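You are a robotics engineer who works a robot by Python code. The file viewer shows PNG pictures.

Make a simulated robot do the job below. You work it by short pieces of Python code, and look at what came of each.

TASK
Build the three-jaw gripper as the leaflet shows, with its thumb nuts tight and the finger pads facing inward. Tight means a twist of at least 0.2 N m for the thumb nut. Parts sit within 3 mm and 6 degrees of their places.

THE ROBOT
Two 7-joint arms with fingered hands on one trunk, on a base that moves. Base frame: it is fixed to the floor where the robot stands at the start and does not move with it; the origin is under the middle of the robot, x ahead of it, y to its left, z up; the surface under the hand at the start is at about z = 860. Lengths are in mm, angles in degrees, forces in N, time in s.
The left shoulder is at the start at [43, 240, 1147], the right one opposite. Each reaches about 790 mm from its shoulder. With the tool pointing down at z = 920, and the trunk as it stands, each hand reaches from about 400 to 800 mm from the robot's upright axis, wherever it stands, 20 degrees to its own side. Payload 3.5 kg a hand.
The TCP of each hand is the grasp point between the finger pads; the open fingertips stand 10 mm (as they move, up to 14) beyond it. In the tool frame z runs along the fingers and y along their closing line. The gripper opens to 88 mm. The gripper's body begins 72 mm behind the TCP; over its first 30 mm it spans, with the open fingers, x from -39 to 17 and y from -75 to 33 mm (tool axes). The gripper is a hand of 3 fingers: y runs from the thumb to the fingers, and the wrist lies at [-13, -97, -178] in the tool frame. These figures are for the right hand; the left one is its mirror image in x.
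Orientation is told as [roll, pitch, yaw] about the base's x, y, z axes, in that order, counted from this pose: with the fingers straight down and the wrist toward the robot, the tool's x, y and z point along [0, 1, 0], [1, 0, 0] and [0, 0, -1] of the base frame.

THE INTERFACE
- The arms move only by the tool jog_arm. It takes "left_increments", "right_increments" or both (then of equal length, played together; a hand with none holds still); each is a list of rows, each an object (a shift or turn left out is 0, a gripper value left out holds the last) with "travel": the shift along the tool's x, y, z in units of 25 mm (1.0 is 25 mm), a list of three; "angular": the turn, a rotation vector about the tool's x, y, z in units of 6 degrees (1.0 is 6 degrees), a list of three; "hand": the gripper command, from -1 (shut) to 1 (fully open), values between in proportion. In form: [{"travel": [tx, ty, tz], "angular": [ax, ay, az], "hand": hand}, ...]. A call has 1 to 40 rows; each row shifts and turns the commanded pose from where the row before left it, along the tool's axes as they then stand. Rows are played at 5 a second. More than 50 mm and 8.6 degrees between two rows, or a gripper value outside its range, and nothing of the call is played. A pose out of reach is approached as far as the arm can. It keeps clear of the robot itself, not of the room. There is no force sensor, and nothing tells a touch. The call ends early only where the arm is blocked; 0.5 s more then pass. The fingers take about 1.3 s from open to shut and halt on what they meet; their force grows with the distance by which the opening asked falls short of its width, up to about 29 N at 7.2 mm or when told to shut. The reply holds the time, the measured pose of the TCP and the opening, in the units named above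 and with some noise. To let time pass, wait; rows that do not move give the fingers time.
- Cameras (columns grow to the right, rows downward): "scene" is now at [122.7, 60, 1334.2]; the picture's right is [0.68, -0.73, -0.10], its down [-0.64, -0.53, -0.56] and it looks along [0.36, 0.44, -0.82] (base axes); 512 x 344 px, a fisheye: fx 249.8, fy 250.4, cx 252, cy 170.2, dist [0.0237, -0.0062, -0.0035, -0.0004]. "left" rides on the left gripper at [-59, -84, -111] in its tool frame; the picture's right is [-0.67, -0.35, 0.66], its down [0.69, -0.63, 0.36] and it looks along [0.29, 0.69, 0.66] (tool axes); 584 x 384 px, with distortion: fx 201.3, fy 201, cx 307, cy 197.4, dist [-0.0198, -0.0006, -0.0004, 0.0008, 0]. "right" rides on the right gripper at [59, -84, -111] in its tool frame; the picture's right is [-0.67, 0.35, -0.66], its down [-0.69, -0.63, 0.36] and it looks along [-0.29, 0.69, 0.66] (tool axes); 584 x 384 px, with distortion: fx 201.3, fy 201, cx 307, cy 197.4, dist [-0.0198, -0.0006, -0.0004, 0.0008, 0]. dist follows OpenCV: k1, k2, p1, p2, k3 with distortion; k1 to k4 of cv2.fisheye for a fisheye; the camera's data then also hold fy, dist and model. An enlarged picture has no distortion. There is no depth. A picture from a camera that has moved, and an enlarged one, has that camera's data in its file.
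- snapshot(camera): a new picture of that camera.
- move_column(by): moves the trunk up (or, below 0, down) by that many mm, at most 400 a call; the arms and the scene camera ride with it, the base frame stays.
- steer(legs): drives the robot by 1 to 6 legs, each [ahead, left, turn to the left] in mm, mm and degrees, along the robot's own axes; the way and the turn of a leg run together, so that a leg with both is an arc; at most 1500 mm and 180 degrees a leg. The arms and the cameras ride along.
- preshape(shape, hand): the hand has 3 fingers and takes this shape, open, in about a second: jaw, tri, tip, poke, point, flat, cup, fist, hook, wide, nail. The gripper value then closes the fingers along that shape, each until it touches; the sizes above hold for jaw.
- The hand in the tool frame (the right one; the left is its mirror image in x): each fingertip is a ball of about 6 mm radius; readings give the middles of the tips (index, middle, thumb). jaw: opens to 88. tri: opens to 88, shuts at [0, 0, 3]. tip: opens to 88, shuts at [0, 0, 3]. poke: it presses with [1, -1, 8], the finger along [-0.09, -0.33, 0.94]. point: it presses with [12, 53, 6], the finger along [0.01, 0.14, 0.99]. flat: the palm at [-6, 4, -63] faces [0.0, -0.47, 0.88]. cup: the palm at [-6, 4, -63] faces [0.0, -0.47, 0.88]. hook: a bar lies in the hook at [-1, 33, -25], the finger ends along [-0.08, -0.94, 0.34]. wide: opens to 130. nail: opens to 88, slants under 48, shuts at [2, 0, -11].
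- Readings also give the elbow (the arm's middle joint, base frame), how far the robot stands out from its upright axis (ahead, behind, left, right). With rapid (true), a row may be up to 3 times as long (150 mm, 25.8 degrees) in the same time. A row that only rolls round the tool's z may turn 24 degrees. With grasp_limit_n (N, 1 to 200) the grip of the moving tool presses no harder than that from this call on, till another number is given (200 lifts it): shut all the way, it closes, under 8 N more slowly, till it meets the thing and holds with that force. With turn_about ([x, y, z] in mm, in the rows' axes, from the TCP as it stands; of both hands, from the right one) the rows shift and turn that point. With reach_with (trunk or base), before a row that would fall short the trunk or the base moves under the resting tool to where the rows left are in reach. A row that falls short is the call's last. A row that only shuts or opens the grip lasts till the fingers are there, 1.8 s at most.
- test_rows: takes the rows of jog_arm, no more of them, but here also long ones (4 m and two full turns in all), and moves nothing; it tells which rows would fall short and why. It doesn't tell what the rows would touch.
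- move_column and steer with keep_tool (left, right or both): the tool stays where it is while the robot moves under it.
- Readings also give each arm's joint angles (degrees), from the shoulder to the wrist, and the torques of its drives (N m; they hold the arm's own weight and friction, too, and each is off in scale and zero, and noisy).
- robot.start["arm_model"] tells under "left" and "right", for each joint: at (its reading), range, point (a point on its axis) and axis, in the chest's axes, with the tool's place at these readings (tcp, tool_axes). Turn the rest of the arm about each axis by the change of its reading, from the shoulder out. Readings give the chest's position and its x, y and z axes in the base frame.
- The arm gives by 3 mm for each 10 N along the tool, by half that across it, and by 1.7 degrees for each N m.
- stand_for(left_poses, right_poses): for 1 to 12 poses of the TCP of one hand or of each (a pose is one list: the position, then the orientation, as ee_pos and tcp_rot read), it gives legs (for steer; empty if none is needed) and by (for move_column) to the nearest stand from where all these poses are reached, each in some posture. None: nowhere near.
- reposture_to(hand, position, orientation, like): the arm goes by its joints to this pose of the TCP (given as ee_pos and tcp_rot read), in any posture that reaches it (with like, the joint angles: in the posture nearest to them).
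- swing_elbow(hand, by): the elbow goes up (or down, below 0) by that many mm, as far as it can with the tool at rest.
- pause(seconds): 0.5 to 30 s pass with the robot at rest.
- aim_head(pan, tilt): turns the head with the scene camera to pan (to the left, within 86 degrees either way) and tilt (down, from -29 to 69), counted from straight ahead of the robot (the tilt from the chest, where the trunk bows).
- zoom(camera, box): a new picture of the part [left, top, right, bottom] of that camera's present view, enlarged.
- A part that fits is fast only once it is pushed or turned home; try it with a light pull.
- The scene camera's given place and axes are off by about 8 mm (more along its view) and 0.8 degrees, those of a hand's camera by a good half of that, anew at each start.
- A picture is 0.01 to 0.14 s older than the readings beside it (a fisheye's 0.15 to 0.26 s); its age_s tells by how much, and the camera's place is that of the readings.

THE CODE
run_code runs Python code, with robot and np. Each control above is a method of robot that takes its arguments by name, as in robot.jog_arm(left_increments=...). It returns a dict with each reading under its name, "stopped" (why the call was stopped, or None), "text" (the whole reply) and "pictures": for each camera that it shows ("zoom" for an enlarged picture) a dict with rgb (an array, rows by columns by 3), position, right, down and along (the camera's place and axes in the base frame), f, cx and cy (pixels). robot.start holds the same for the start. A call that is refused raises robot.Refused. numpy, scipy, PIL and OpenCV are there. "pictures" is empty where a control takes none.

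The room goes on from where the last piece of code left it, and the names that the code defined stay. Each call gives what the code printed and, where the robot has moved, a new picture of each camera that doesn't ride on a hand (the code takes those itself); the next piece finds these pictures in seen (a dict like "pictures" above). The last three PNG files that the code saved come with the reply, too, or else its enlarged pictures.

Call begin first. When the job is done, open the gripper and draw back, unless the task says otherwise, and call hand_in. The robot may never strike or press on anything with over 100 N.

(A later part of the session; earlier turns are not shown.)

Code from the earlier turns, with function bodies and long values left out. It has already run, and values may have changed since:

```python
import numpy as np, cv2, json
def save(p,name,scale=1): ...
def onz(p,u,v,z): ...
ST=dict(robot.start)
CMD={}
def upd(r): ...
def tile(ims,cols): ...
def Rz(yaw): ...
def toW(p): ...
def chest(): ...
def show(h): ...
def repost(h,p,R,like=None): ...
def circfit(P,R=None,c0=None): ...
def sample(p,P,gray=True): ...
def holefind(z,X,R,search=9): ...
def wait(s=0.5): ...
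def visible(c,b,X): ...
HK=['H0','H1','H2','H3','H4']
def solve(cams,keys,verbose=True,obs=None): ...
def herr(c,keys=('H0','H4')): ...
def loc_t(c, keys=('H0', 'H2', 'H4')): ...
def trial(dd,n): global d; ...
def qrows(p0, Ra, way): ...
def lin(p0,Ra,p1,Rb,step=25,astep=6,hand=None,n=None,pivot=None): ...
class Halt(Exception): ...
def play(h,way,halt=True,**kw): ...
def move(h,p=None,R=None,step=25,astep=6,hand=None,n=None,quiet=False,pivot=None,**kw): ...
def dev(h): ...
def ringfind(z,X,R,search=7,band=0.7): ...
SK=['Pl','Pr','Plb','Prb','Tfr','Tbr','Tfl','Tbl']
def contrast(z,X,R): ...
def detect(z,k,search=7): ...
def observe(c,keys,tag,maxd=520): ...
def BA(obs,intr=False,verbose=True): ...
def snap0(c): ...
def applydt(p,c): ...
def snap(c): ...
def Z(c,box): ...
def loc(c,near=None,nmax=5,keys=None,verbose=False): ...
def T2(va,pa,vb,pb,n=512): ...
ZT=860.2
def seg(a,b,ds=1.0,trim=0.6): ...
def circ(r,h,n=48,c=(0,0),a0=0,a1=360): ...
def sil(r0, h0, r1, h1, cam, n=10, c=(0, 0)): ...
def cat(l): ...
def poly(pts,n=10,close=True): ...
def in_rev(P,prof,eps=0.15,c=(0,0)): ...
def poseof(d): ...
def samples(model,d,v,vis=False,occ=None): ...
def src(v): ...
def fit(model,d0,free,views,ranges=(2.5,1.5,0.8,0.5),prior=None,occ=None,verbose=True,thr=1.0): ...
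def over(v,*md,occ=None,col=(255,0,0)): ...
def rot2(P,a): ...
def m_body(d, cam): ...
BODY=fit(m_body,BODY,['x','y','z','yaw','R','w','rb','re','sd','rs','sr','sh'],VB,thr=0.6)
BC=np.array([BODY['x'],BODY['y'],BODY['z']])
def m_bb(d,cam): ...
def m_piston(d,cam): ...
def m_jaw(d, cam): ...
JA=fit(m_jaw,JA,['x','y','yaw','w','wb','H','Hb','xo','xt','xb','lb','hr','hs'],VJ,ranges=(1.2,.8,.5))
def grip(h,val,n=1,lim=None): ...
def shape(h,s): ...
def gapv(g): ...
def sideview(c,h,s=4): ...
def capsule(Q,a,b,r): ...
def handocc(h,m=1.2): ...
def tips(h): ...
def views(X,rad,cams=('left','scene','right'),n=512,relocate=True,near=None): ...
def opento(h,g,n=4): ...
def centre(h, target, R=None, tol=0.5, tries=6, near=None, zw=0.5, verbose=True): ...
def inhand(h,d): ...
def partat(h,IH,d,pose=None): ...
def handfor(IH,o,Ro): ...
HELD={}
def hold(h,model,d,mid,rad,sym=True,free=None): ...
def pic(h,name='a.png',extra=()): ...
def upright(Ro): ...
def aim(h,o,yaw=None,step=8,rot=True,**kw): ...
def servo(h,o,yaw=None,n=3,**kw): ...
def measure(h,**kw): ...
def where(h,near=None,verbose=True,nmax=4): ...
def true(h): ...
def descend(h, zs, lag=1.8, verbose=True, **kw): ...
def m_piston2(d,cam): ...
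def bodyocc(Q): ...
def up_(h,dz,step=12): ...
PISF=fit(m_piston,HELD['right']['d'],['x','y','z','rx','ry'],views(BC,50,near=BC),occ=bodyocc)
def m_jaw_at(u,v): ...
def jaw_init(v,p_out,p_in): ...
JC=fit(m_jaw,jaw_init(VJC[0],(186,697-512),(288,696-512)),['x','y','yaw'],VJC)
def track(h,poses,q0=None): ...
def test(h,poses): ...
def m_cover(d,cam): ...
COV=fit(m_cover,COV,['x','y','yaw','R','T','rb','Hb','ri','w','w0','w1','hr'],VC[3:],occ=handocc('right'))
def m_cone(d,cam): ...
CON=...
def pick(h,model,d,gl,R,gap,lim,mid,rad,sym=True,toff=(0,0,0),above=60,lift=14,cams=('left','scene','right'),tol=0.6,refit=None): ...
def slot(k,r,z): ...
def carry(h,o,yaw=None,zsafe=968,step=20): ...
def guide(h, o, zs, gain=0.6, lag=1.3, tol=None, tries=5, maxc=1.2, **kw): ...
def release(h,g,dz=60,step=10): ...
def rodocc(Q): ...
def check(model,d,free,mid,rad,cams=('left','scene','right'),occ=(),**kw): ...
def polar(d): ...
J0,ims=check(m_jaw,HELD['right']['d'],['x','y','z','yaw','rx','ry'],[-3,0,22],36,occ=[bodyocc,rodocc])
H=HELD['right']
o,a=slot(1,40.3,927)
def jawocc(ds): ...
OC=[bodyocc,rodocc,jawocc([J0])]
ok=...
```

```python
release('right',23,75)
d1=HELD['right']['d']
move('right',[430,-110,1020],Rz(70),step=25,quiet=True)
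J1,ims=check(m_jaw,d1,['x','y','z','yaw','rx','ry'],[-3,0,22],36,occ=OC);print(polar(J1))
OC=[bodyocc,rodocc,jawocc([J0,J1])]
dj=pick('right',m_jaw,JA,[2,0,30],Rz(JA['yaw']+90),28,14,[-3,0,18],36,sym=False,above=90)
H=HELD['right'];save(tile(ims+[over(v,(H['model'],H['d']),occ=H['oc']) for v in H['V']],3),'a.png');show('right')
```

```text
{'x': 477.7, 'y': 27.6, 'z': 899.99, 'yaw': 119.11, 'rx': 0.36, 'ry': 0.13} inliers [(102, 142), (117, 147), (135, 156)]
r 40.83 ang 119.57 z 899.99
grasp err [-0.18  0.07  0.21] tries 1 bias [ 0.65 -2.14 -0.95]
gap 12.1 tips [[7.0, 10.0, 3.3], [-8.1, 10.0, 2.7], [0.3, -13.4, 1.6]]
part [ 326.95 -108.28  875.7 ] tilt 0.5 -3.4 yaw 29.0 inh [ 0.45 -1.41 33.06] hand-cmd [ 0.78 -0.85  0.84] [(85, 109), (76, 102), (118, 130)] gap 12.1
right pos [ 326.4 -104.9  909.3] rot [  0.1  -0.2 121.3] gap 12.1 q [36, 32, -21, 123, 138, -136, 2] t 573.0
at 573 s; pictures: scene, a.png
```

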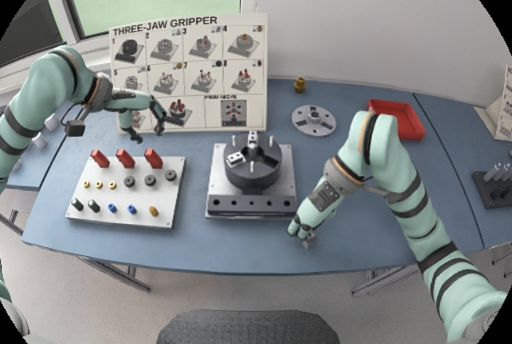

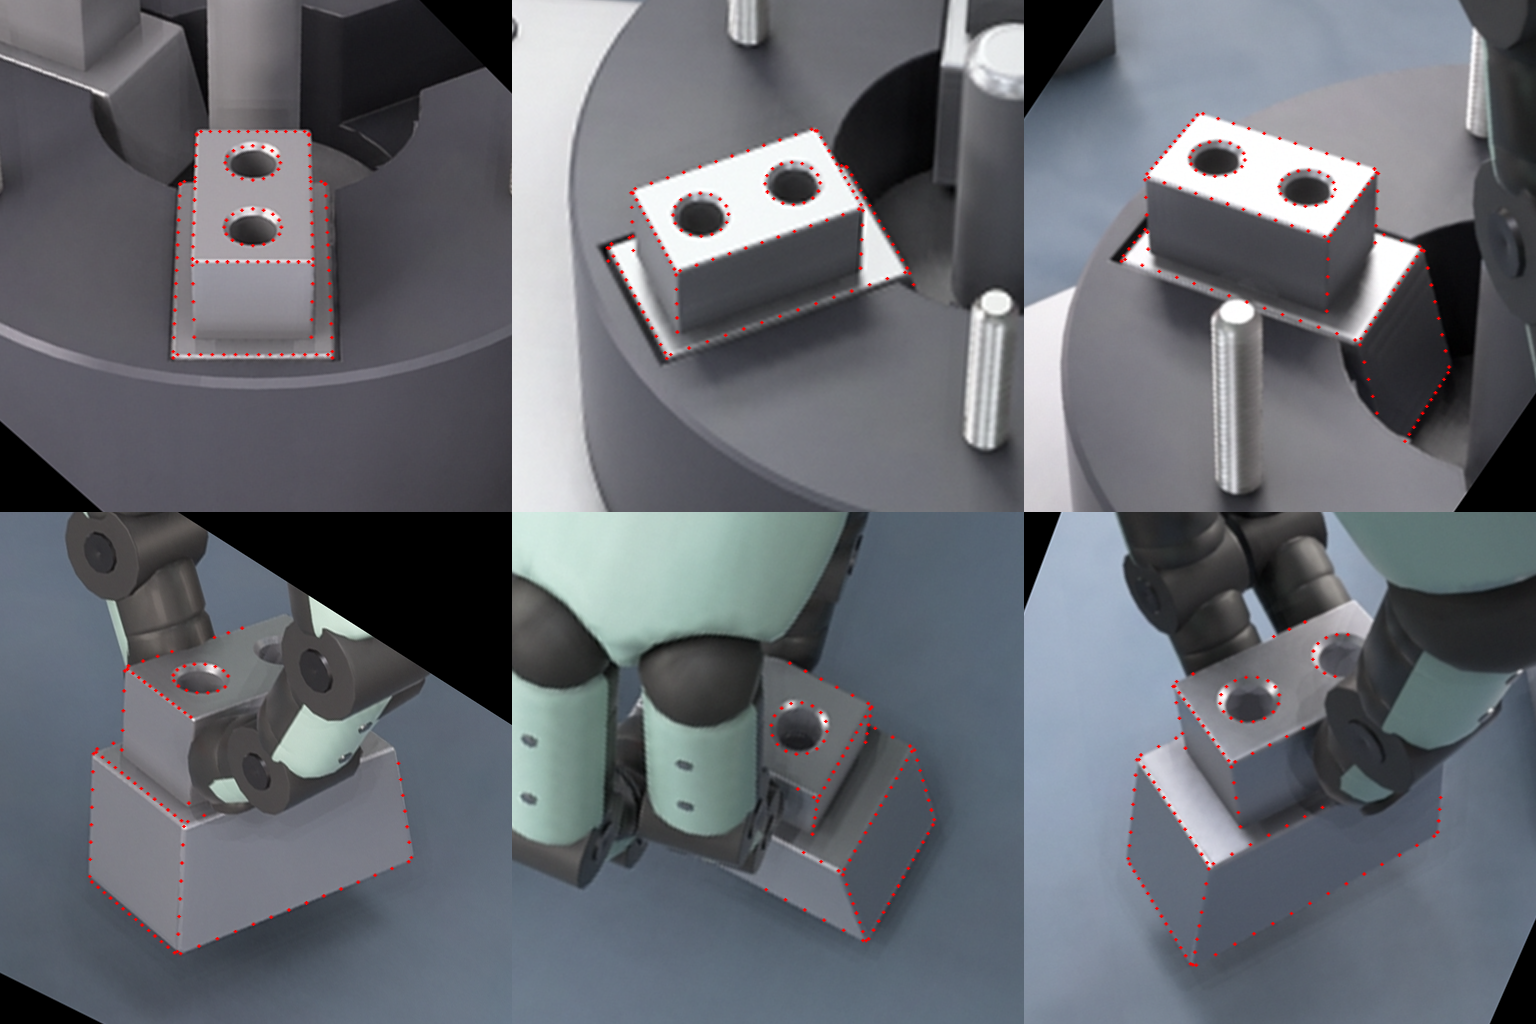

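```python
o,a=slot(2,40.3,927)
print(test('right',[(CMD['right'][0]+[0,0,100],CMD['right'][1]),([440,-110,1010],Rz(45)),([476,-44,1005],Rz(-29)),([476,-44,932],Rz(-29))]))
up_('right',100,step=15)
move('right',[440,-110,1010],Rz(45),step=20)
carry('right',o,a);show('right')
servo('right',o+[0,0,10],a,n=1,occ=OC);servo('right',o,a,n=2,occ=OC)
pic('right')
```

```text
every row is in reach
right fingertips at the last pose, as now bent (base frame): [[353.0, 372.0, 929.0], [352.0, 357.0, 929.0], [329.0, 366.0, 930.0]]
right pos [ 440.8 -109.  1010.3] rot [-0.2  0.  44.9] gap 10.6 q [52, 40, -20, 127, 102, -121, 62] t 577.9
part [475.82 -43.31 966.47] tilt -1.5 0.8 yaw -118.6 inh [-1.25 -1.93 34.08] hand-cmd [ 0.79  0.68 -0.38] [(100, 141), (92, 122), (95, 129)] gap 10.7
right pos [ 475.1  -44.2 1000.6] rot [  3.4  -1.4 -28.9] gap 10.7 q [98, 40, -76, 114, 110, -132, 170] t 581.5
part [476.55 -44.5  937.52] tilt -0.7 0.0 yaw -122.1 inh [-1.48 -1.89 34.09] hand-cmd [ 0.69 -0.98  0.34] [(105, 139), (81, 115), (90, 130)] gap 10.8
off [ 0.29 -1.71  0.52] bias [ 0.74 -0.15 -0.02]
part [475.7  -42.17 927.48] tilt 0.2 -0.1 yaw -121.0 inh [-1.29 -1.91 34.15] hand-cmd [-0.21  0.29  0.54] [(102, 136), (66, 113), (100, 130)] gap 10.8
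part [475.94 -42.46 927.25] tilt 0.1 -0.0 yaw -121.7 inh [-1.55 -1.85 34.27] hand-cmd [0.02 0.49 0.57] [(94, 136), (64, 115), (95, 129)] gap 10.8
off [-0.32  0.34  0.25] bias [0.32 0.12 0.27]
at 585 s; pictures: scene, a.png
```

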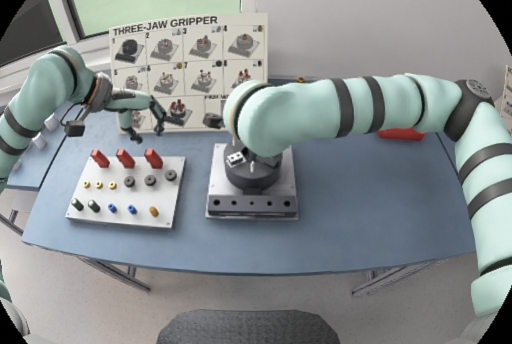

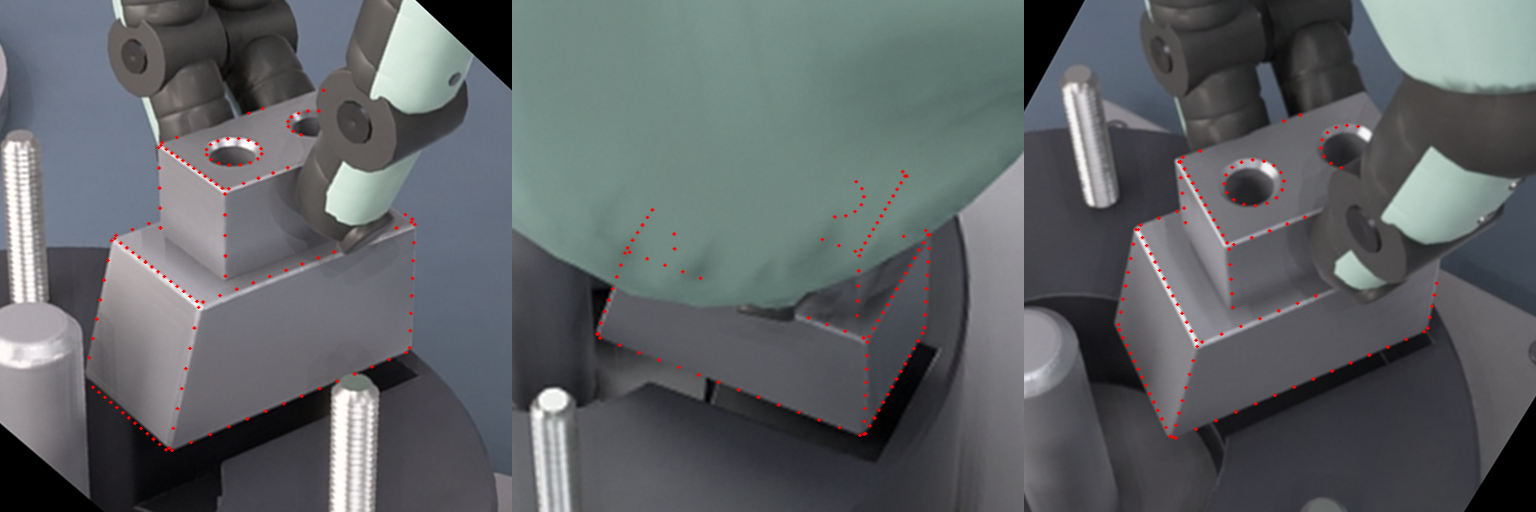

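```python
guide('right',o,[924.5,923.0],tol=0.4,occ=OC)
ok=guide('right',o,[920.8,918.5],occ=OC)
if ok: ok=guide('right',slot(2,40.8,0)[0],[914,909,904,901,899.5],gain=0.3,occ=OC)
pic('right')
```

```text
z 924.5 err [-0.55  0.29  0.74] tilt -0.8 0.0 yaw -124.0 inh [-1.28 -1.81 33.97] h-c [-0.53  0.46  0.84] [0.74, 0.63, 0.69]
z 924.5 err [ 0.55 -0.11 -0.37] tilt -0.8 -0.1 yaw -122.7 inh [-1.65 -1.81 34.01] h-c [ 0.38  0.57 -0.11] [0.73, 0.57, 0.69]
z 924.5 err [ 0.53 -0.06 -0.33] tilt -0.7 -0.0 yaw -122.7 inh [-1.59 -1.88 33.93] h-c [ 0.72  0.48 -0.23] [0.65, 0.61, 0.75]
z 924.5 err [-0.07 -0.06 -0.48] tilt -0.6 0.0 yaw -122.6 inh [-1.46 -1.88 33.94] h-c [ 0.36  0.3  -0.36] [0.71, 0.54, 0.77]
z 923.0 err [ 0.21 -0.28 -0.13] tilt -0.5 0.0 yaw -122.6 inh [-1.44 -1.91 34.02] h-c [ 0.59 -0.04  0.06] [0.7, 0.58, 0.74]
z 920.8 err [ 0.06 -0.44 -0.21] tilt -0.4 1.2 yaw -121.2 inh [-1.94 -2.38 34.23] h-c [ 1.24 -0.14  0.57] [0.77, 0.54, 0.72]
z 918.5 err [-0.24 -0.39  0.17] tilt -0.5 0.2 yaw -121.3 inh [-1.52 -2.11 33.84] h-c [ 0.58 -0.57  0.51] [0.66, 0.42, 0.77]
z 914.0 err [ 0.44  0.68 -0.35] tilt -1.5 -1.0 yaw -120.6 inh [-1.66 -1.28 33.81] h-c [0.39 0.69 0.07] [0.78, 0.3, 0.78]
z 909.0 err [-0.01 -0.14  0.51] tilt -2.1 -1.1 yaw -120.6 inh [-1.65 -1.15 33.83] h-c [-0.1  0.2  1. ] [0.78, 0.15, 0.72]
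z 904.0 err [-0.2   0.42 -0.63] tilt -0.7 0.3 yaw -121.1 inh [-1.21 -2.52 33.61] h-c [ 0.65 -0.36 -0.45] [0.79, 0.11, 0.71]
z 901.0 err [0.22 0.56 0.25] tilt -0.1 -0.2 yaw -120.3 inh [-0.97 -2.36 33.67] h-c [ 0.76 -0.2   0.49] [0.84, 0.1, 0.72]
z 899.5 err [0.33 0.82 1.41] tilt -0.6 -0.5 yaw -120.3 inh [-0.78 -2.35 33.42] h-c [0.84 0.11 1.41] [0.85, 0.06, 0.7]
LAG
at 599 s; pictures: scene, a.png
```

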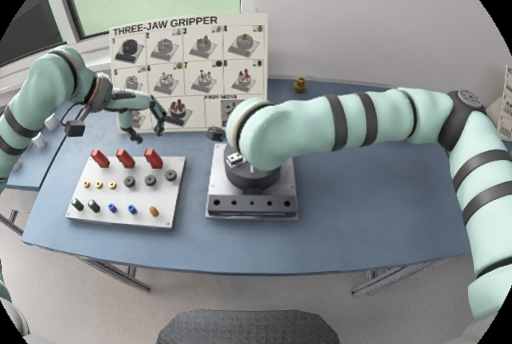

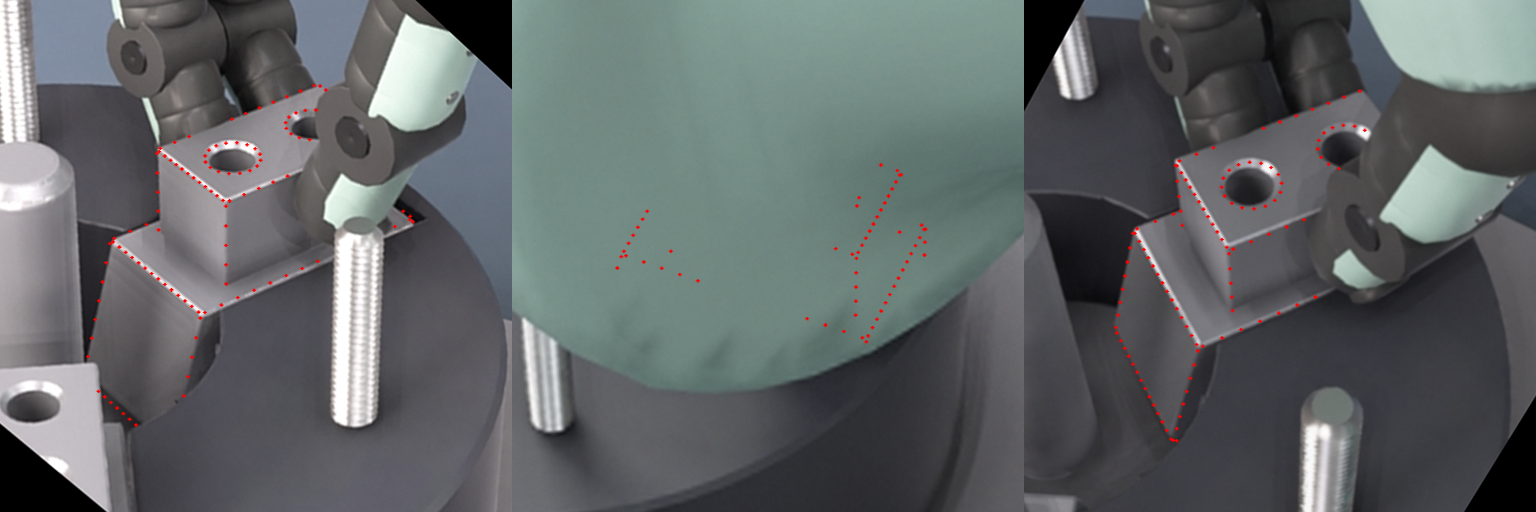

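```python
release('right',23,75)
d2=HELD['right']['d']
move('right',[470,-130,1020],Rz(40),step=25,quiet=True)
J2,ims=check(m_jaw,d2,['x','y','z','yaw','rx','ry'],[-3,0,22],36,occ=OC);print(polar(J2))
move('right',[600,-220,1010],Rz(10),step=25,quiet=True);wait();loc('right');
VW=views([810,-130,920],130,('scene','right'),n=700)
save(tile(ims,3),'a.png');save(tile([v['rgb'] for v in VW],2),'b.png')
for y in [-20,0,20,40,60,90]:
    print(y,test('right',[([700,-180,980],Rz(y)),([809.4,-159.4,950],Rz(y)),([809.4,-159.4,900],Rz(y))])[:400])
```

```text
{'x': 476.37, 'y': -43.36, 'z': 900.02, 'yaw': -121.3, 'rx': -0.87, 'ry': -0.02} inliers [(94, 149), (105, 147), (114, 135)]
r 40.73 ang -119.45 z 900.02
-20 right hand would fall short: row 2, 3 (row 2: the arm is stretched; short by 57.0 mm and 0.0 degrees; the last pose is in reach with the trunk moved by -150.0 mm; with reach_with the robot looks for a place from which the rows are in reach)
right fingertips at the last pose, as now bent (base frame): [[710.0, 411.0, 897.0], [711.0, 397.0, 897.0], [675.0, 401.0, 898.0]]
0 right hand would fall short: row 2, 3 (row 2: the arm is stretched; short by 51.0 mm and 0.0 degrees; the last pose is in reach with the trunk moved by -150.0 mm; with reach_with the robot looks for a place from which the rows are in reach)
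right fingertips at the last pose, as now bent (base frame): [[706.0, 416.0, 897.0], [712.0, 403.0, 897.0], [677.0, 395.0, 898.0]]
20 right hand would fall short: row 2, 3 (row 2: the arm is stretched; short by 60.0 mm and 0.0 degrees; the last pose is in reach with the trunk moved by -150.0 mm; with reach_with the robot looks for a place from which the rows are in reach)
right fingertips at the last pose, as now bent (base frame): [[700.0, 419.0, 897.0], [710.0, 409.0, 897.0], [681.0, 390.0, 898.0]]
40 right hand would fall short: row 2, 3 (row 2: the arm is stretched; short by 81.0 mm and 0.0 degrees; the last pose is in reach with the trunk moved by -200.0 mm; with reach_with the robot looks for a place from which the rows are in reach)
right fingertips at the last pose, as now bent (base frame): [[694.0, 421.0, 897.0], [707.0, 415.0, 897.0], [686.0, 386.0, 898.0]]
60 right hand would fall short: row 3, 4 (row 3: the arm is stretched; short by 112.0 mm and 0.0 degrees; no clear posture reaches the last pose from here; it does with the base 100.0 mm ahead and 0.0 to the left and the trunk moved by -150.0; with reach_with the robot looks for a place from which the rows are in reach)
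right fingertips at the last pose, as now bent (base frame): [[688.0, 420.0, 897.
90 right hand would fall short: row 3, 4, 5 (row 3: the arm is stretched; short by 23.0 mm and 16.0 degrees; no clear posture reaches the last pose from here; it does with the base 200.0 mm ahead and 0.0 to the left and the trunk moved by -150.0; with reach_with the robot looks for a place from which the rows are in reach)
right fingertips at the last pose, as now bent (base frame): [[680.0, 415.0, 8
at 609 s; pictures: scene, a.png, b.png
```

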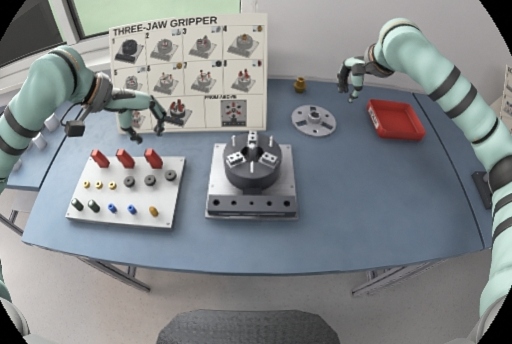

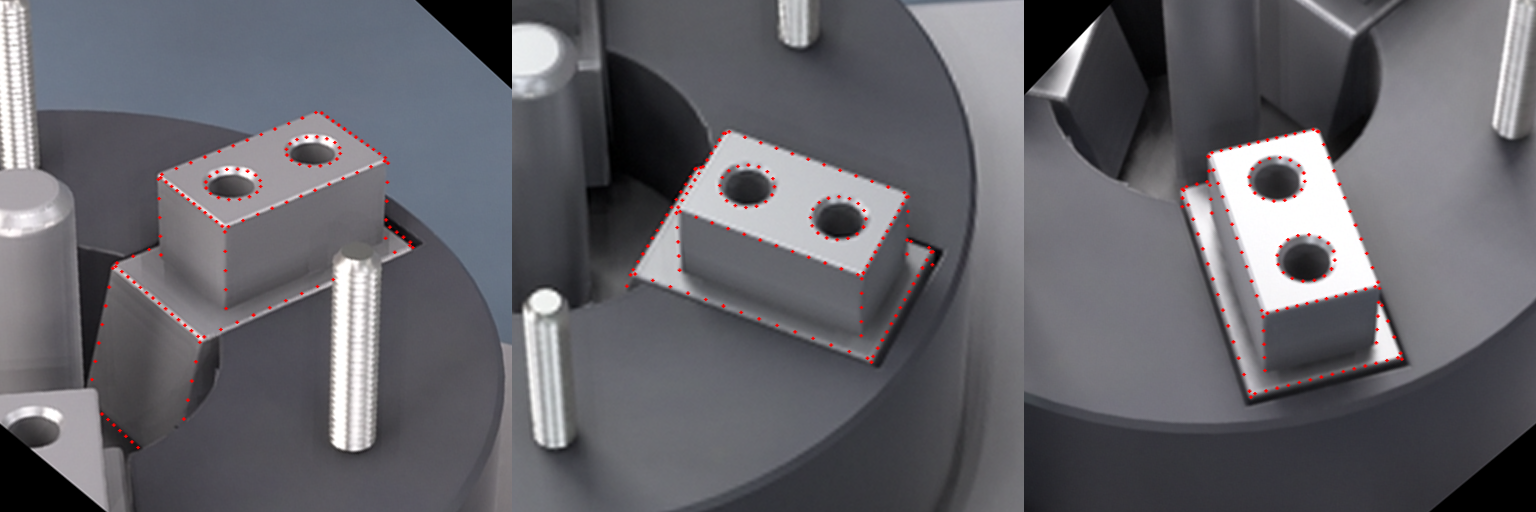

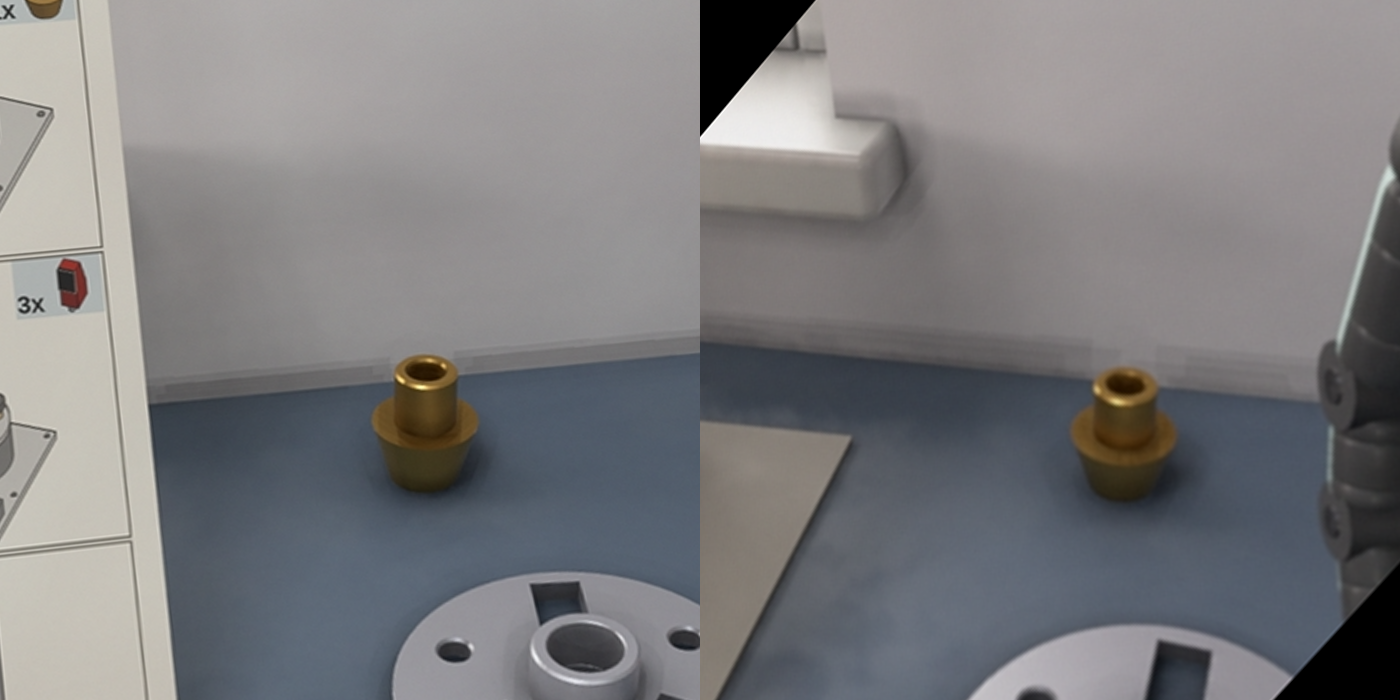

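```python
print('bench back edge',onz(VW[0],560,365,ZT),onz(VW[0],200,400,ZT))
move('left',[470,230,1040],Rz(-45),quiet=True)
def column(by):
    o=upd(robot.move_column(by=by,keep_tool='both'));
    if o['stopped']: print('STOPPED',o['stopped'])
    c,C=chest();print('chest',c,'pitch',np.degrees(np.arcsin(-C[2,0])).round(1),'elbows',toW(ST['left_elbow']),toW(ST['right_elbow']),ST['trunk travel left (down, up)'],ST['stands out'],dev('left')[:3],dev('right')[:3])
column(-70)
save(tile([snap('left')['rgb'],snap('right')['rgb']],2),'a.png',1.3)
```

```text
bench back edge [ 876.18 -232.95  860.2 ] [878.06 -80.75 860.2 ]
chest [  44.24    1.8  1075.2 ] pitch 13.5 elbows [ 245.55  504.15 1091.8 ] [ 322.77 -440.85 1079.7 ] [-155.0, 300.0] [648.0, 259.0, 575.0, 517.0] [ 0.42 -1.23  2.11] [-1.75  0.69  2.91]
at 612 s; pictures: scene, a.png
```

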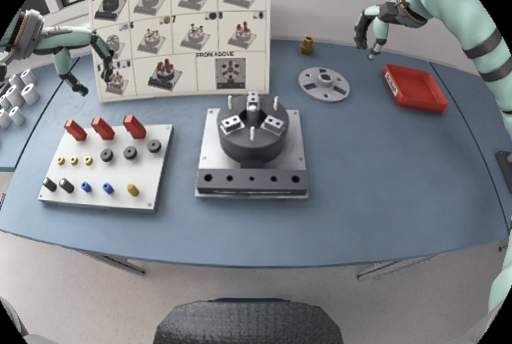

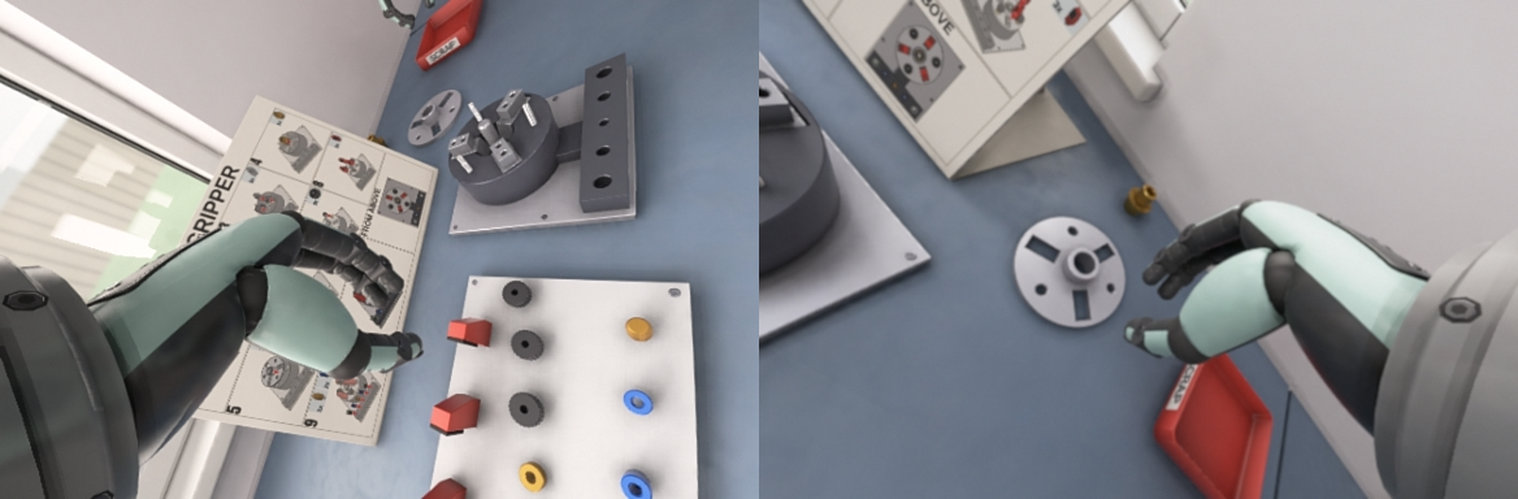

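```python
column(-90)
for y in [0,10,20]:
    print(y,test('right',[([700,-190,980],Rz(y)),([809.4,-159.4,980],Rz(y)),([809.4,-159.4,897],Rz(y))])[:300])
wait();loc('scene',[667,-181,868],verbose=True);loc('right',verbose=True)
```

```text
chest [ 92.77   2.15 966.1 ] pitch 23.0 elbows [ 291.65  492.49 1035.8 ] [ 360.11 -440.34 1028.2 ] [-65.0, 390.0] [649.0, 259.0, 566.0, 516.0] [ 0.99 -2.38  2.31] [-0.85  0.72  2.91]
0 right hand would fall short: row 2 (row 2: the arm is stretched; short by 3.0 mm and 0.0 degrees; another posture of the arm reaches the last pose; with reach_with the robot looks for a place from which the rows are in reach)
right fingertips at the last pose, as now bent (base frame): [[705.0, 416.
10 right hand would fall short: row 2 (row 2: the arm is stretched; short by 5.0 mm and 0.0 degrees; another posture of the arm reaches the last pose; with reach_with the robot looks for a place from which the rows are in reach)
right fingertips at the last pose, as now bent (base frame): [[702.0, 418.
20 right hand would fall short: row 2 (row 2: the arm is stretched; short by 11.0 mm and 0.0 degrees; another posture of the arm reaches the last pose; with reach_with the robot looks for a place from which the rows are in reach)
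right fingertips at the last pose, as now bent (base frame): [[699.0, 420
loc scene [-0.03  0.2   0.49] ['Cf', 'Prb', 'Pr', 'Plb', 'H4'] res [0.2  0.12 0.03 0.14 0.09]
loc right [ 0.44 -0.1  -0.01] ['Prb', 'Cf', 'Cr', 'Cl'] res [0.04 0.04 0.05 0.02]
at 614 s; pictures: scene, 4364_zoom.png, 4365_zoom.png, 4366_zoom.png
```

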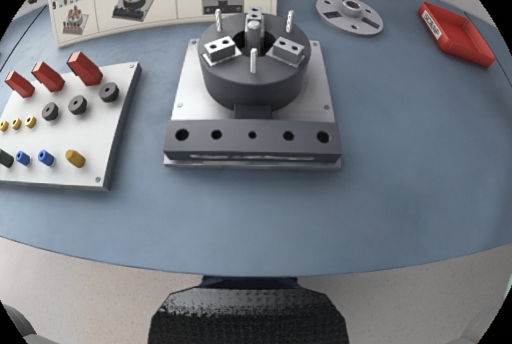

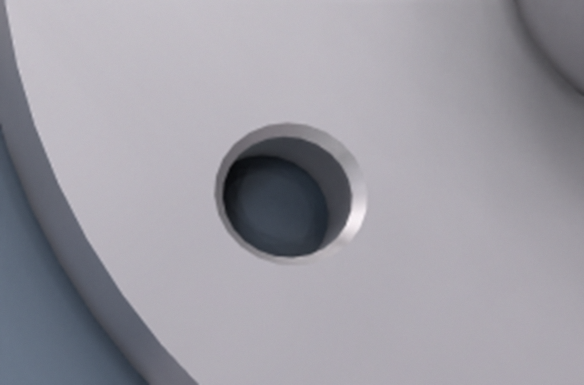

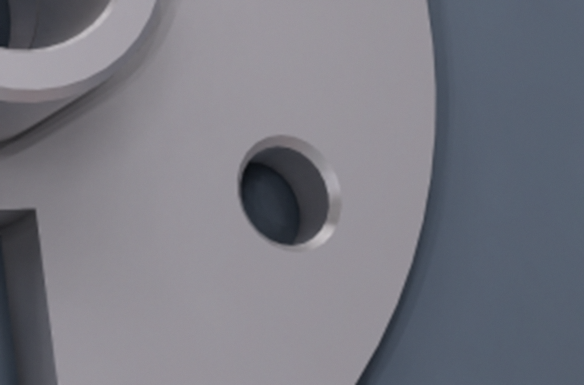

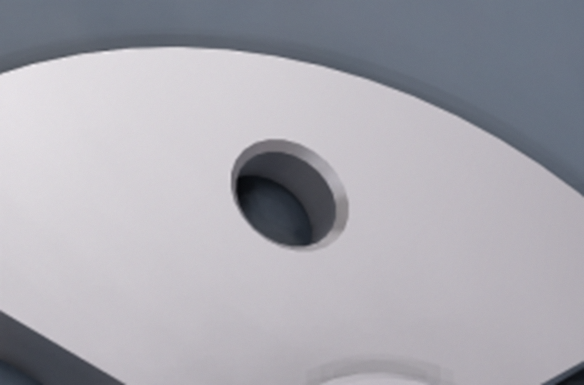

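```python
upd(robot.aim_head(pan=0,tilt=22))
print(test('right',[([700,-190,960],Rz(10)),([808.6,-159.4,940],Rz(10)),([808.6,-159.4,900],Rz(10))])[:200])
move('right',[700,-190,965],Rz(10),step=25)
dc=pick('right',m_cone,CON,[0,0,41.5],Rz(10),38,12,[0,0,24],38,toff=(0,0.8,0),above=36,cams=('scene','right'),refit=['x','y'])
show('right');print(toW(ST['right_elbow']));pic('right')
```

```text
every row is in reach
right fingertips at the last pose, as now bent (base frame): [[701.0, 418.0, 898.0], [709.0, 406.0, 898.0], [677.0, 392.0, 899.0]]
right pos [ 699.2 -188.2  963.4] rot [ 0.1  0.  10.2] gap 21.9 q [104, 57, -39, 81, 102, -111, 67] t 617.8
{'x': 809.44, 'y': -159.37} inliers [(151, 159), (61, 161)]
grasp err [-0.33 -0.06 -0.32] tries 3 bias [-0.94 -0.06  0.27]
gap 13.6 tips [[7.8, 13.7, 3.4], [-6.5, 13.2, 4.9], [0.3, -16.1, 3.1]]
part [ 808.94 -158.3   876.14] tilt -1.4 0.5 yaw -0.0 inh [ 0.65 -0.49 44.05] hand-cmd [0.13 0.64 1.7 ] [(116, 138), (83, 132)] gap 14.6
right pos [ 809.3 -159.6  920. ] rot [-0.1 -0.1 10.2] gap 14.6 q [113, 35, -40, 36, 83, -91, 38] t 630.2
[ 451.15 -265.33 1005.9 ]
at 630 s; pictures: scene, a.png
```

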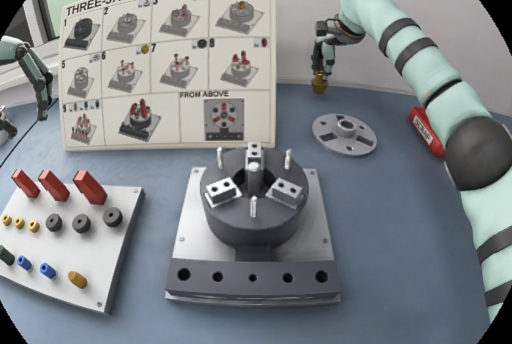

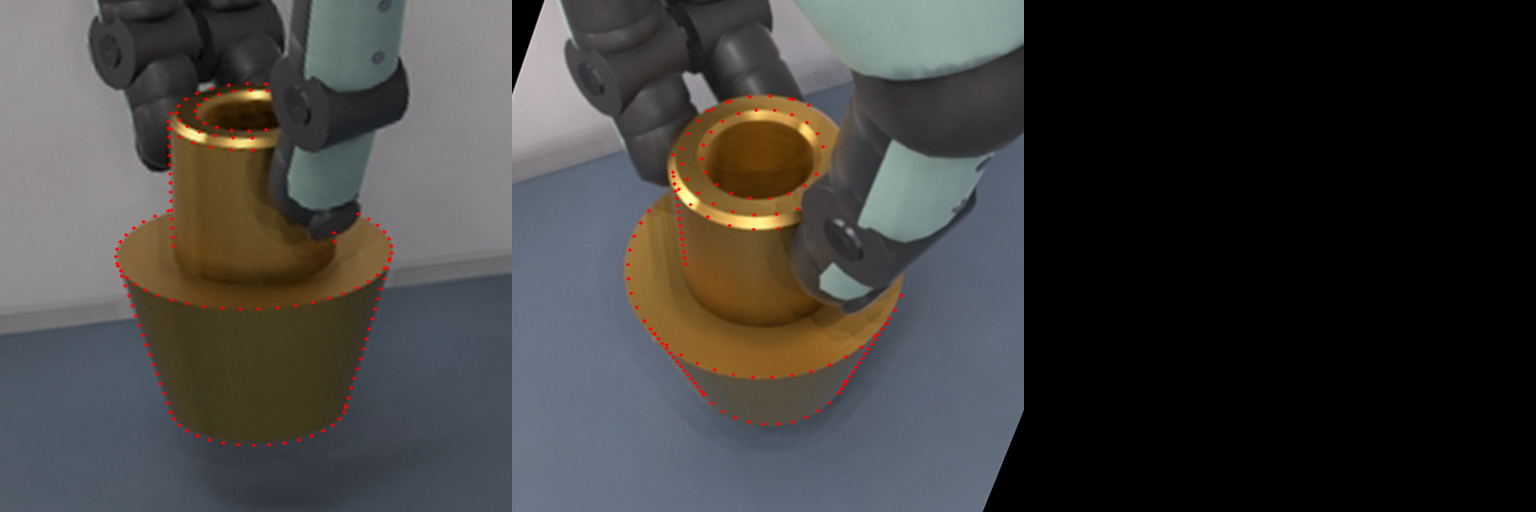

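```python
move('right',[800,-162,945],step=8,quiet=True)
move('right',[690,-210,1000],step=15,quiet=True)
move('right',[560,-200,1020],Rz(40),step=15)
column(160)
upd(robot.aim_head(pan=0,tilt=45))
repost('left',[470,190,1010],Rz(-55),like=ST['left_joint angles'])
move('right',[520,-130,1020],Rz(90),step=15)
OC=[bodyocc,rodocc,jawocc([J0,J1,J2])]
PISF,ims=check(m_piston,PISF,['x','y','z','rx','ry'],[0,0,50],36,occ=[bodyocc,jawocc([J0,J1,J2])],prior={'rx':1,'ry':1})
o,R=poseof(PISF);RT=o+R@[0,0,70.2];print('rod top',RT)
carry('right',RT)
servo('right',RT+[0,0,5],n=2,occ=OC)
pic('right')
```

```text
right pos [ 560.1 -199.3 1022.1] rot [ 0.1  0.1 40.1] gap 14.5 q [100, 72, -26, 102, 134, -117, 56] t 636.7
chest [  17.95    1.31 1147.8 ] pitch 8.2 elbows [ 221.25  499.19 1120.9 ] [ 290.23 -429.47 1068.5 ] [-225.0, 230.0] [601.0, 259.0, 573.0, 509.0] [ 1.9  -1.37 -1.69] [-1.12  0.52  1.82]
left pos [ 470.3  190.7 1009.8] rot [  0.4   0.1 -55.3] gap 23.2 q [54, 68, -28, 117, 112, -86, 25] t 641.8
right pos [ 519.3 -127.8 1021.8] rot [-0.2  0.1 89.7] gap 14.4 q [66, 44, -26, 90, 130, -113, -2] t 644.2
{'x': 497.08, 'y': -8.15, 'z': 878.22, 'rx': -0.05, 'ry': 0.14} inliers [(56, 70), (98, 106), (68, 92)]
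rod top [497.26  -8.09 948.42]
part [499.44  -9.33 969.88] tilt -0.4 -0.4 yaw 79.7 inh [ 0.85 -0.8  44.45] hand-cmd [ 2.24 -0.89  2.25] [(103, 128), (123, 142), (105, 138)] gap 14.4
part [495.87  -8.97 953.7 ] tilt 0.0 0.4 yaw 79.7 inh [ 1.07 -0.81 44.44] hand-cmd [ 0.35 -1.48  1.61] [(115, 129), (122, 144), (120, 141)] gap 14.4
part [495.33  -8.42 954.3 ] tilt 0.2 0.3 yaw 79.7 inh [ 1.1  -0.86 44.46] hand-cmd [-0.74 -1.23  2.35] [(100, 129), (122, 140), (112, 134)] gap 14.6
off [-1.92 -0.33  0.87] bias [ 0.61 -1.2   2.07]
at 650 s; pictures: scene, a.png
```

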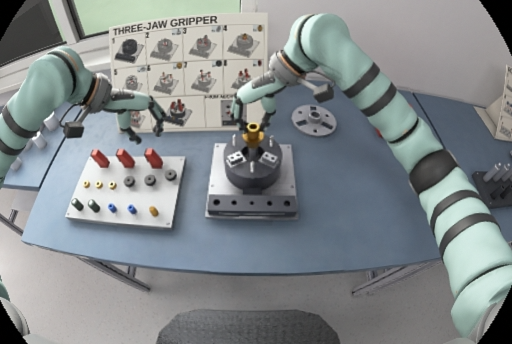

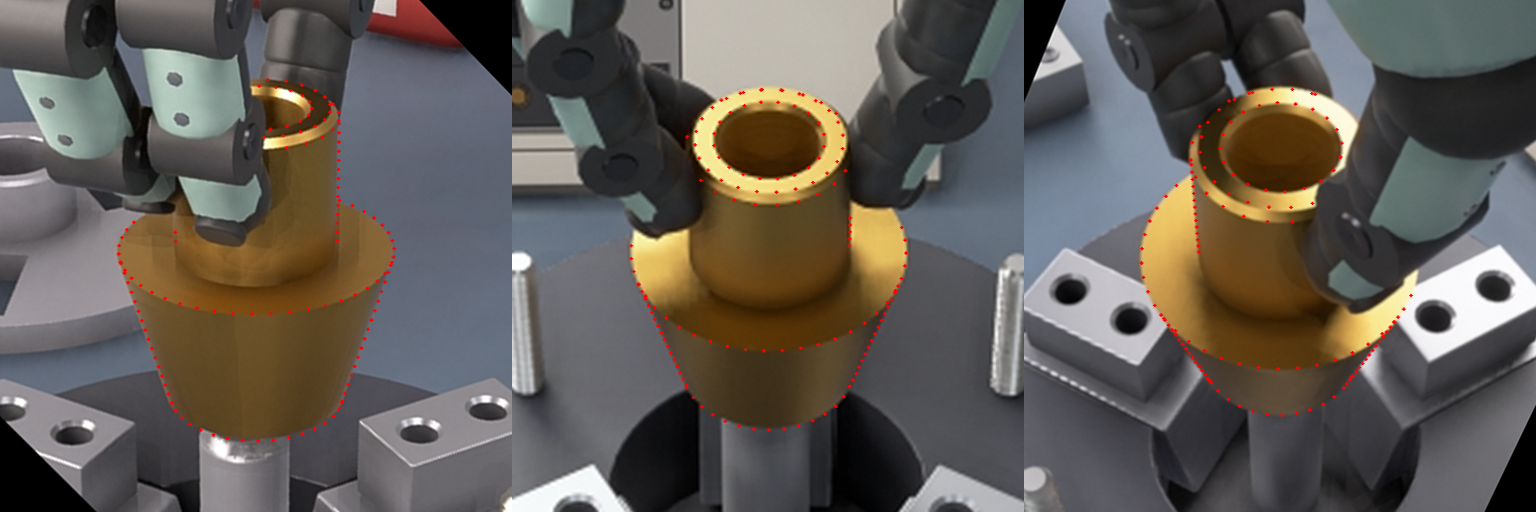

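```python
guide('right',RT,[951.5,949.8],tol=0.6,occ=OC)
ok=guide('right',RT,[947,944,940],occ=OC)
if ok: ok=guide('right',[497.1,-8.2],[932,922,912,905,901],gain=0.4,lag=1.8,occ=OC)
pic('right');print(tips('right'))
```

```text
z 951.5 err [-0.91 -0.52 -0.41] tilt 0.3 0.8 yaw 79.7 inh [ 1.46 -0.72 44.56] h-c [-0.48 -1.78  1.76] [0.84, 0.87, 0.8]
z 951.5 err [-0.03  0.14 -1.  ] tilt 0.3 0.9 yaw 79.7 inh [ 1.3  -0.77 44.35] h-c [-0.19 -1.4   0.96] [0.88, 0.86, 0.86]
z 949.8 err [ 0.15  0.99 -0.43] tilt 0.2 0.9 yaw 79.6 inh [ 1.26 -0.74 44.34] h-c [-0.15 -0.45  1.53] [0.81, 0.84, 0.86]
z 949.8 err [ 0.09  0.95 -0.41] tilt 0.2 1.0 yaw 79.6 inh [ 1.34 -0.78 44.33] h-c [-0.03  0.16  1.54] [0.84, 0.83, 0.83]
z 949.8 err [-0.47 -0.15 -0.75] tilt 0.2 1.0 yaw 79.7 inh [ 1.3  -0.8  44.36] h-c [-0.51 -0.36  1.24] [0.84, 0.79, 0.84]
z 947.0 err [ 0.1  -0.37  0.8 ] tilt 0.3 0.9 yaw 79.7 inh [ 1.3  -0.73 44.42] h-c [-0.15 -0.68  2.95] [0.86, 0.86, 0.79]
z 944.0 err [-0.3  -0.24  0.51] tilt 0.6 0.7 yaw 79.7 inh [ 1.12 -0.57 44.48] h-c [-0.72 -0.98  2.72] [0.73, 0.79, 0.81]
z 940.0 err [-0.4  -0.21  0.35] tilt 0.5 0.5 yaw 79.7 inh [ 1.43 -0.31 44.19] h-c [-0.71 -1.41  2.26] [0.78, 0.74, 0.87]
z 932.0 err [-0.13  0.03 -0.59] tilt 0.6 1.7 yaw 79.7 inh [ 2.05 -0.39 44.29] h-c [-0.06 -1.22  1.51] [0.8, 0.73, 0.8]
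z 922.0 err [ 0.28 -0.41 -1.51] tilt 0.6 1.2 yaw 79.7 inh [ 1.76 -0.35 44.49] h-c [ 0.01 -1.69  0.8 ] [0.82, 0.75, 0.84]
z 912.0 err [ 0.39 -0.11 -0.88] tilt 1.0 0.5 yaw 79.7 inh [ 1.69  0.   44.66] h-c [ 0.15 -1.92  1.6 ] [0.85, 0.8, 0.79]
z 905.0 err [ 0.18 -0.39 -1.06] tilt 0.1 0.9 yaw 79.7 inh [ 1.73 -0.67 44.71] h-c [ 0.19 -1.57  1.48] [0.82, 0.82, 0.79]
z 901.0 err [-0.04  0.33 -1.07] tilt -0.0 0.8 yaw 79.8 inh [ 1.66 -0.73 44.8 ] h-c [ 0.01 -0.94  1.56] [0.85, 0.73, 0.84]
[[491.99   5.88 942.17]
 [506.18   3.47 941.7 ]
 [498.62 -24.01 941.01]]
at 667 s; pictures: scene, a.png
```

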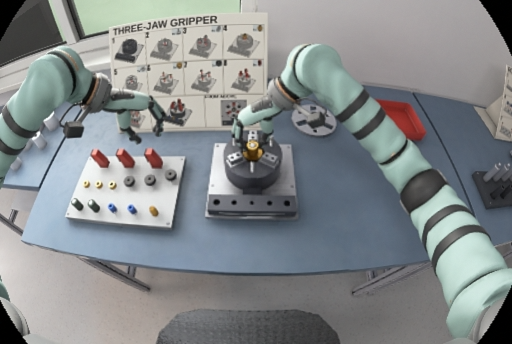

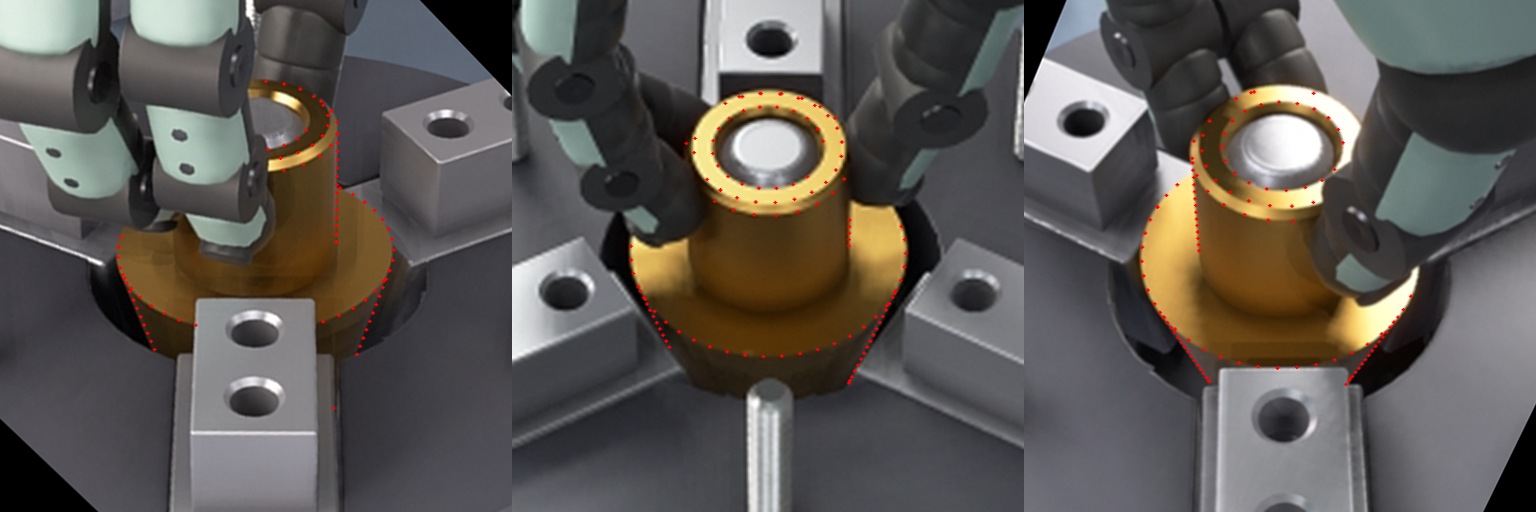

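```python
guide('right',[497.1,-8.2],[898.5,896.5,895.3],gain=0.3,lag=1.5,occ=OC)
dcone=HELD['right']['d']
up_('right',1);release('right',27,70)
move('right',[500,-140,1020],Rz(60),step=25,quiet=True)
CONF,ims=check(m_cone,dcone,['x','y','z','rx','ry'],[0,0,30],66,occ=[bodyocc,jawocc([J0,J1,J2])])
def coneocc(Q):
    o,R=poseof(CONF);return m_cone(CONF,np.array([100,0,100.]))[1]((Q-o)@R)
for nm in ['J0','J1','J2']:
    d,_=check(m_jaw,globals()[nm],['x','y','z','yaw'],[-3,0,28],30,occ=[bodyocc,rodocc,coneocc]);globals()[nm]=d;print(polar(d))
save(tile(ims,3),'a.png')
```

```text
z 898.5 err [-0.07  0.25  0.21] tilt 0.0 -0.2 yaw 79.8 inh [ 1.09 -0.56 44.87] h-c [-0.69 -1.08  2.33] [0.73, 0.7, 0.85]
z 896.5 err [-0.46  0.37  0.09] tilt -0.3 0.6 yaw 79.7 inh [ 1.8  -0.91 44.8 ] h-c [-0.38 -0.62  2.12] [0.85, 0.72, 0.83]
z 895.3 err [-0.29  0.26  0.94] tilt -0.3 0.3 yaw 79.7 inh [ 1.73 -0.81 44.46] h-c [-0.43 -0.75  2.64] [0.82, 0.73, 0.89]
{'x': 497.04, 'y': -7.74, 'z': 896.48, 'rx': 0.07, 'ry': -0.17} inliers [(109, 139), (107, 139), (102, 154)]
{'x': 537.7, 'y': -9.46, 'z': 900.07, 'yaw': -1.68} inliers [(110, 131), (124, 138), (123, 142)]
r 40.60 ang -0.46 z 900.07
{'x': 477.38, 'y': 28.05, 'z': 900.01, 'yaw': 119.28} inliers [(114, 142), (111, 146), (108, 139)]
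r 41.37 ang 119.66 z 900.01
{'x': 476.55, 'y': -43.35, 'z': 900.05, 'yaw': -120.95} inliers [(99, 133), (115, 147), (139, 160)]
r 40.63 ang -119.24 z 900.05
at 677 s; pictures: scene, a.png
```

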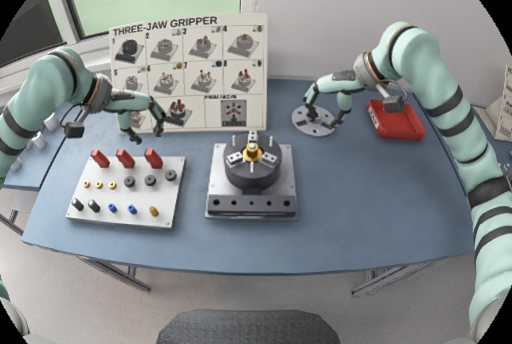

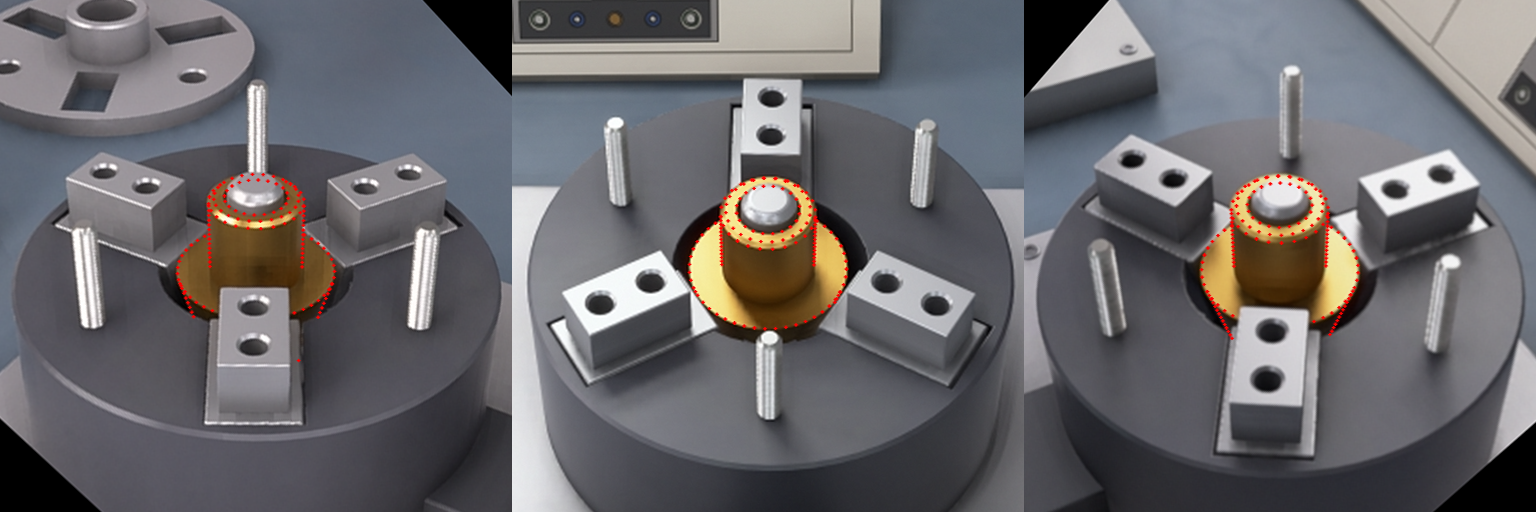

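```python
t=test('right',[([600,-200,980],Rz(85)),([667,-182,960],Rz(85)),([667,-182,883],Rz(85))]);print(t[:200])
yw=85 if t.startswith('every') else 25
COV.update(T=8.1,hr=6.6)
dcv=pick('right',m_cover,COV,[0,0,20.3],Rz(yw),50,20,[0,0,8],70,sym=False,toff=(0,0.6,0),above=60,lift=0)
LM=HK+SK
up_('right',14,step=4);measure('right')
show('right');pic('right')
```

```text
right hand would fall short: row 2, 3 (row 2: the arm is stretched; short by 7.0 mm and 0.0 degrees; the last pose is in reach with the trunk moved by -150.0 mm; with reach_with the robot looks for a 
grasp err [-0.4  -0.15 -0.17] tries 4 bias [-0.26 -1.33  2.29]
gap 27.2 tips [[8.1, 19.4, 3.8], [-8.1, 19.7, 3.5], [0.2, -22.2, 2.0]]
part [ 667.56 -182.6   873.28] tilt -0.7 -0.3 yaw -6.3 inh [-0.33  0.94 24.3 ] hand-cmd [-0.16 -2.43  2.84] [(235, 271), (234, 274), (159, 231)] gap 25.9
right pos [ 667.  -181.6  895.6] rot [ 0.   0.1 25. ] gap 25.9 q [61, 35, -30, 70, 73, -79, 27] t 691.5
at 692 s; pictures: scene, a.png
```

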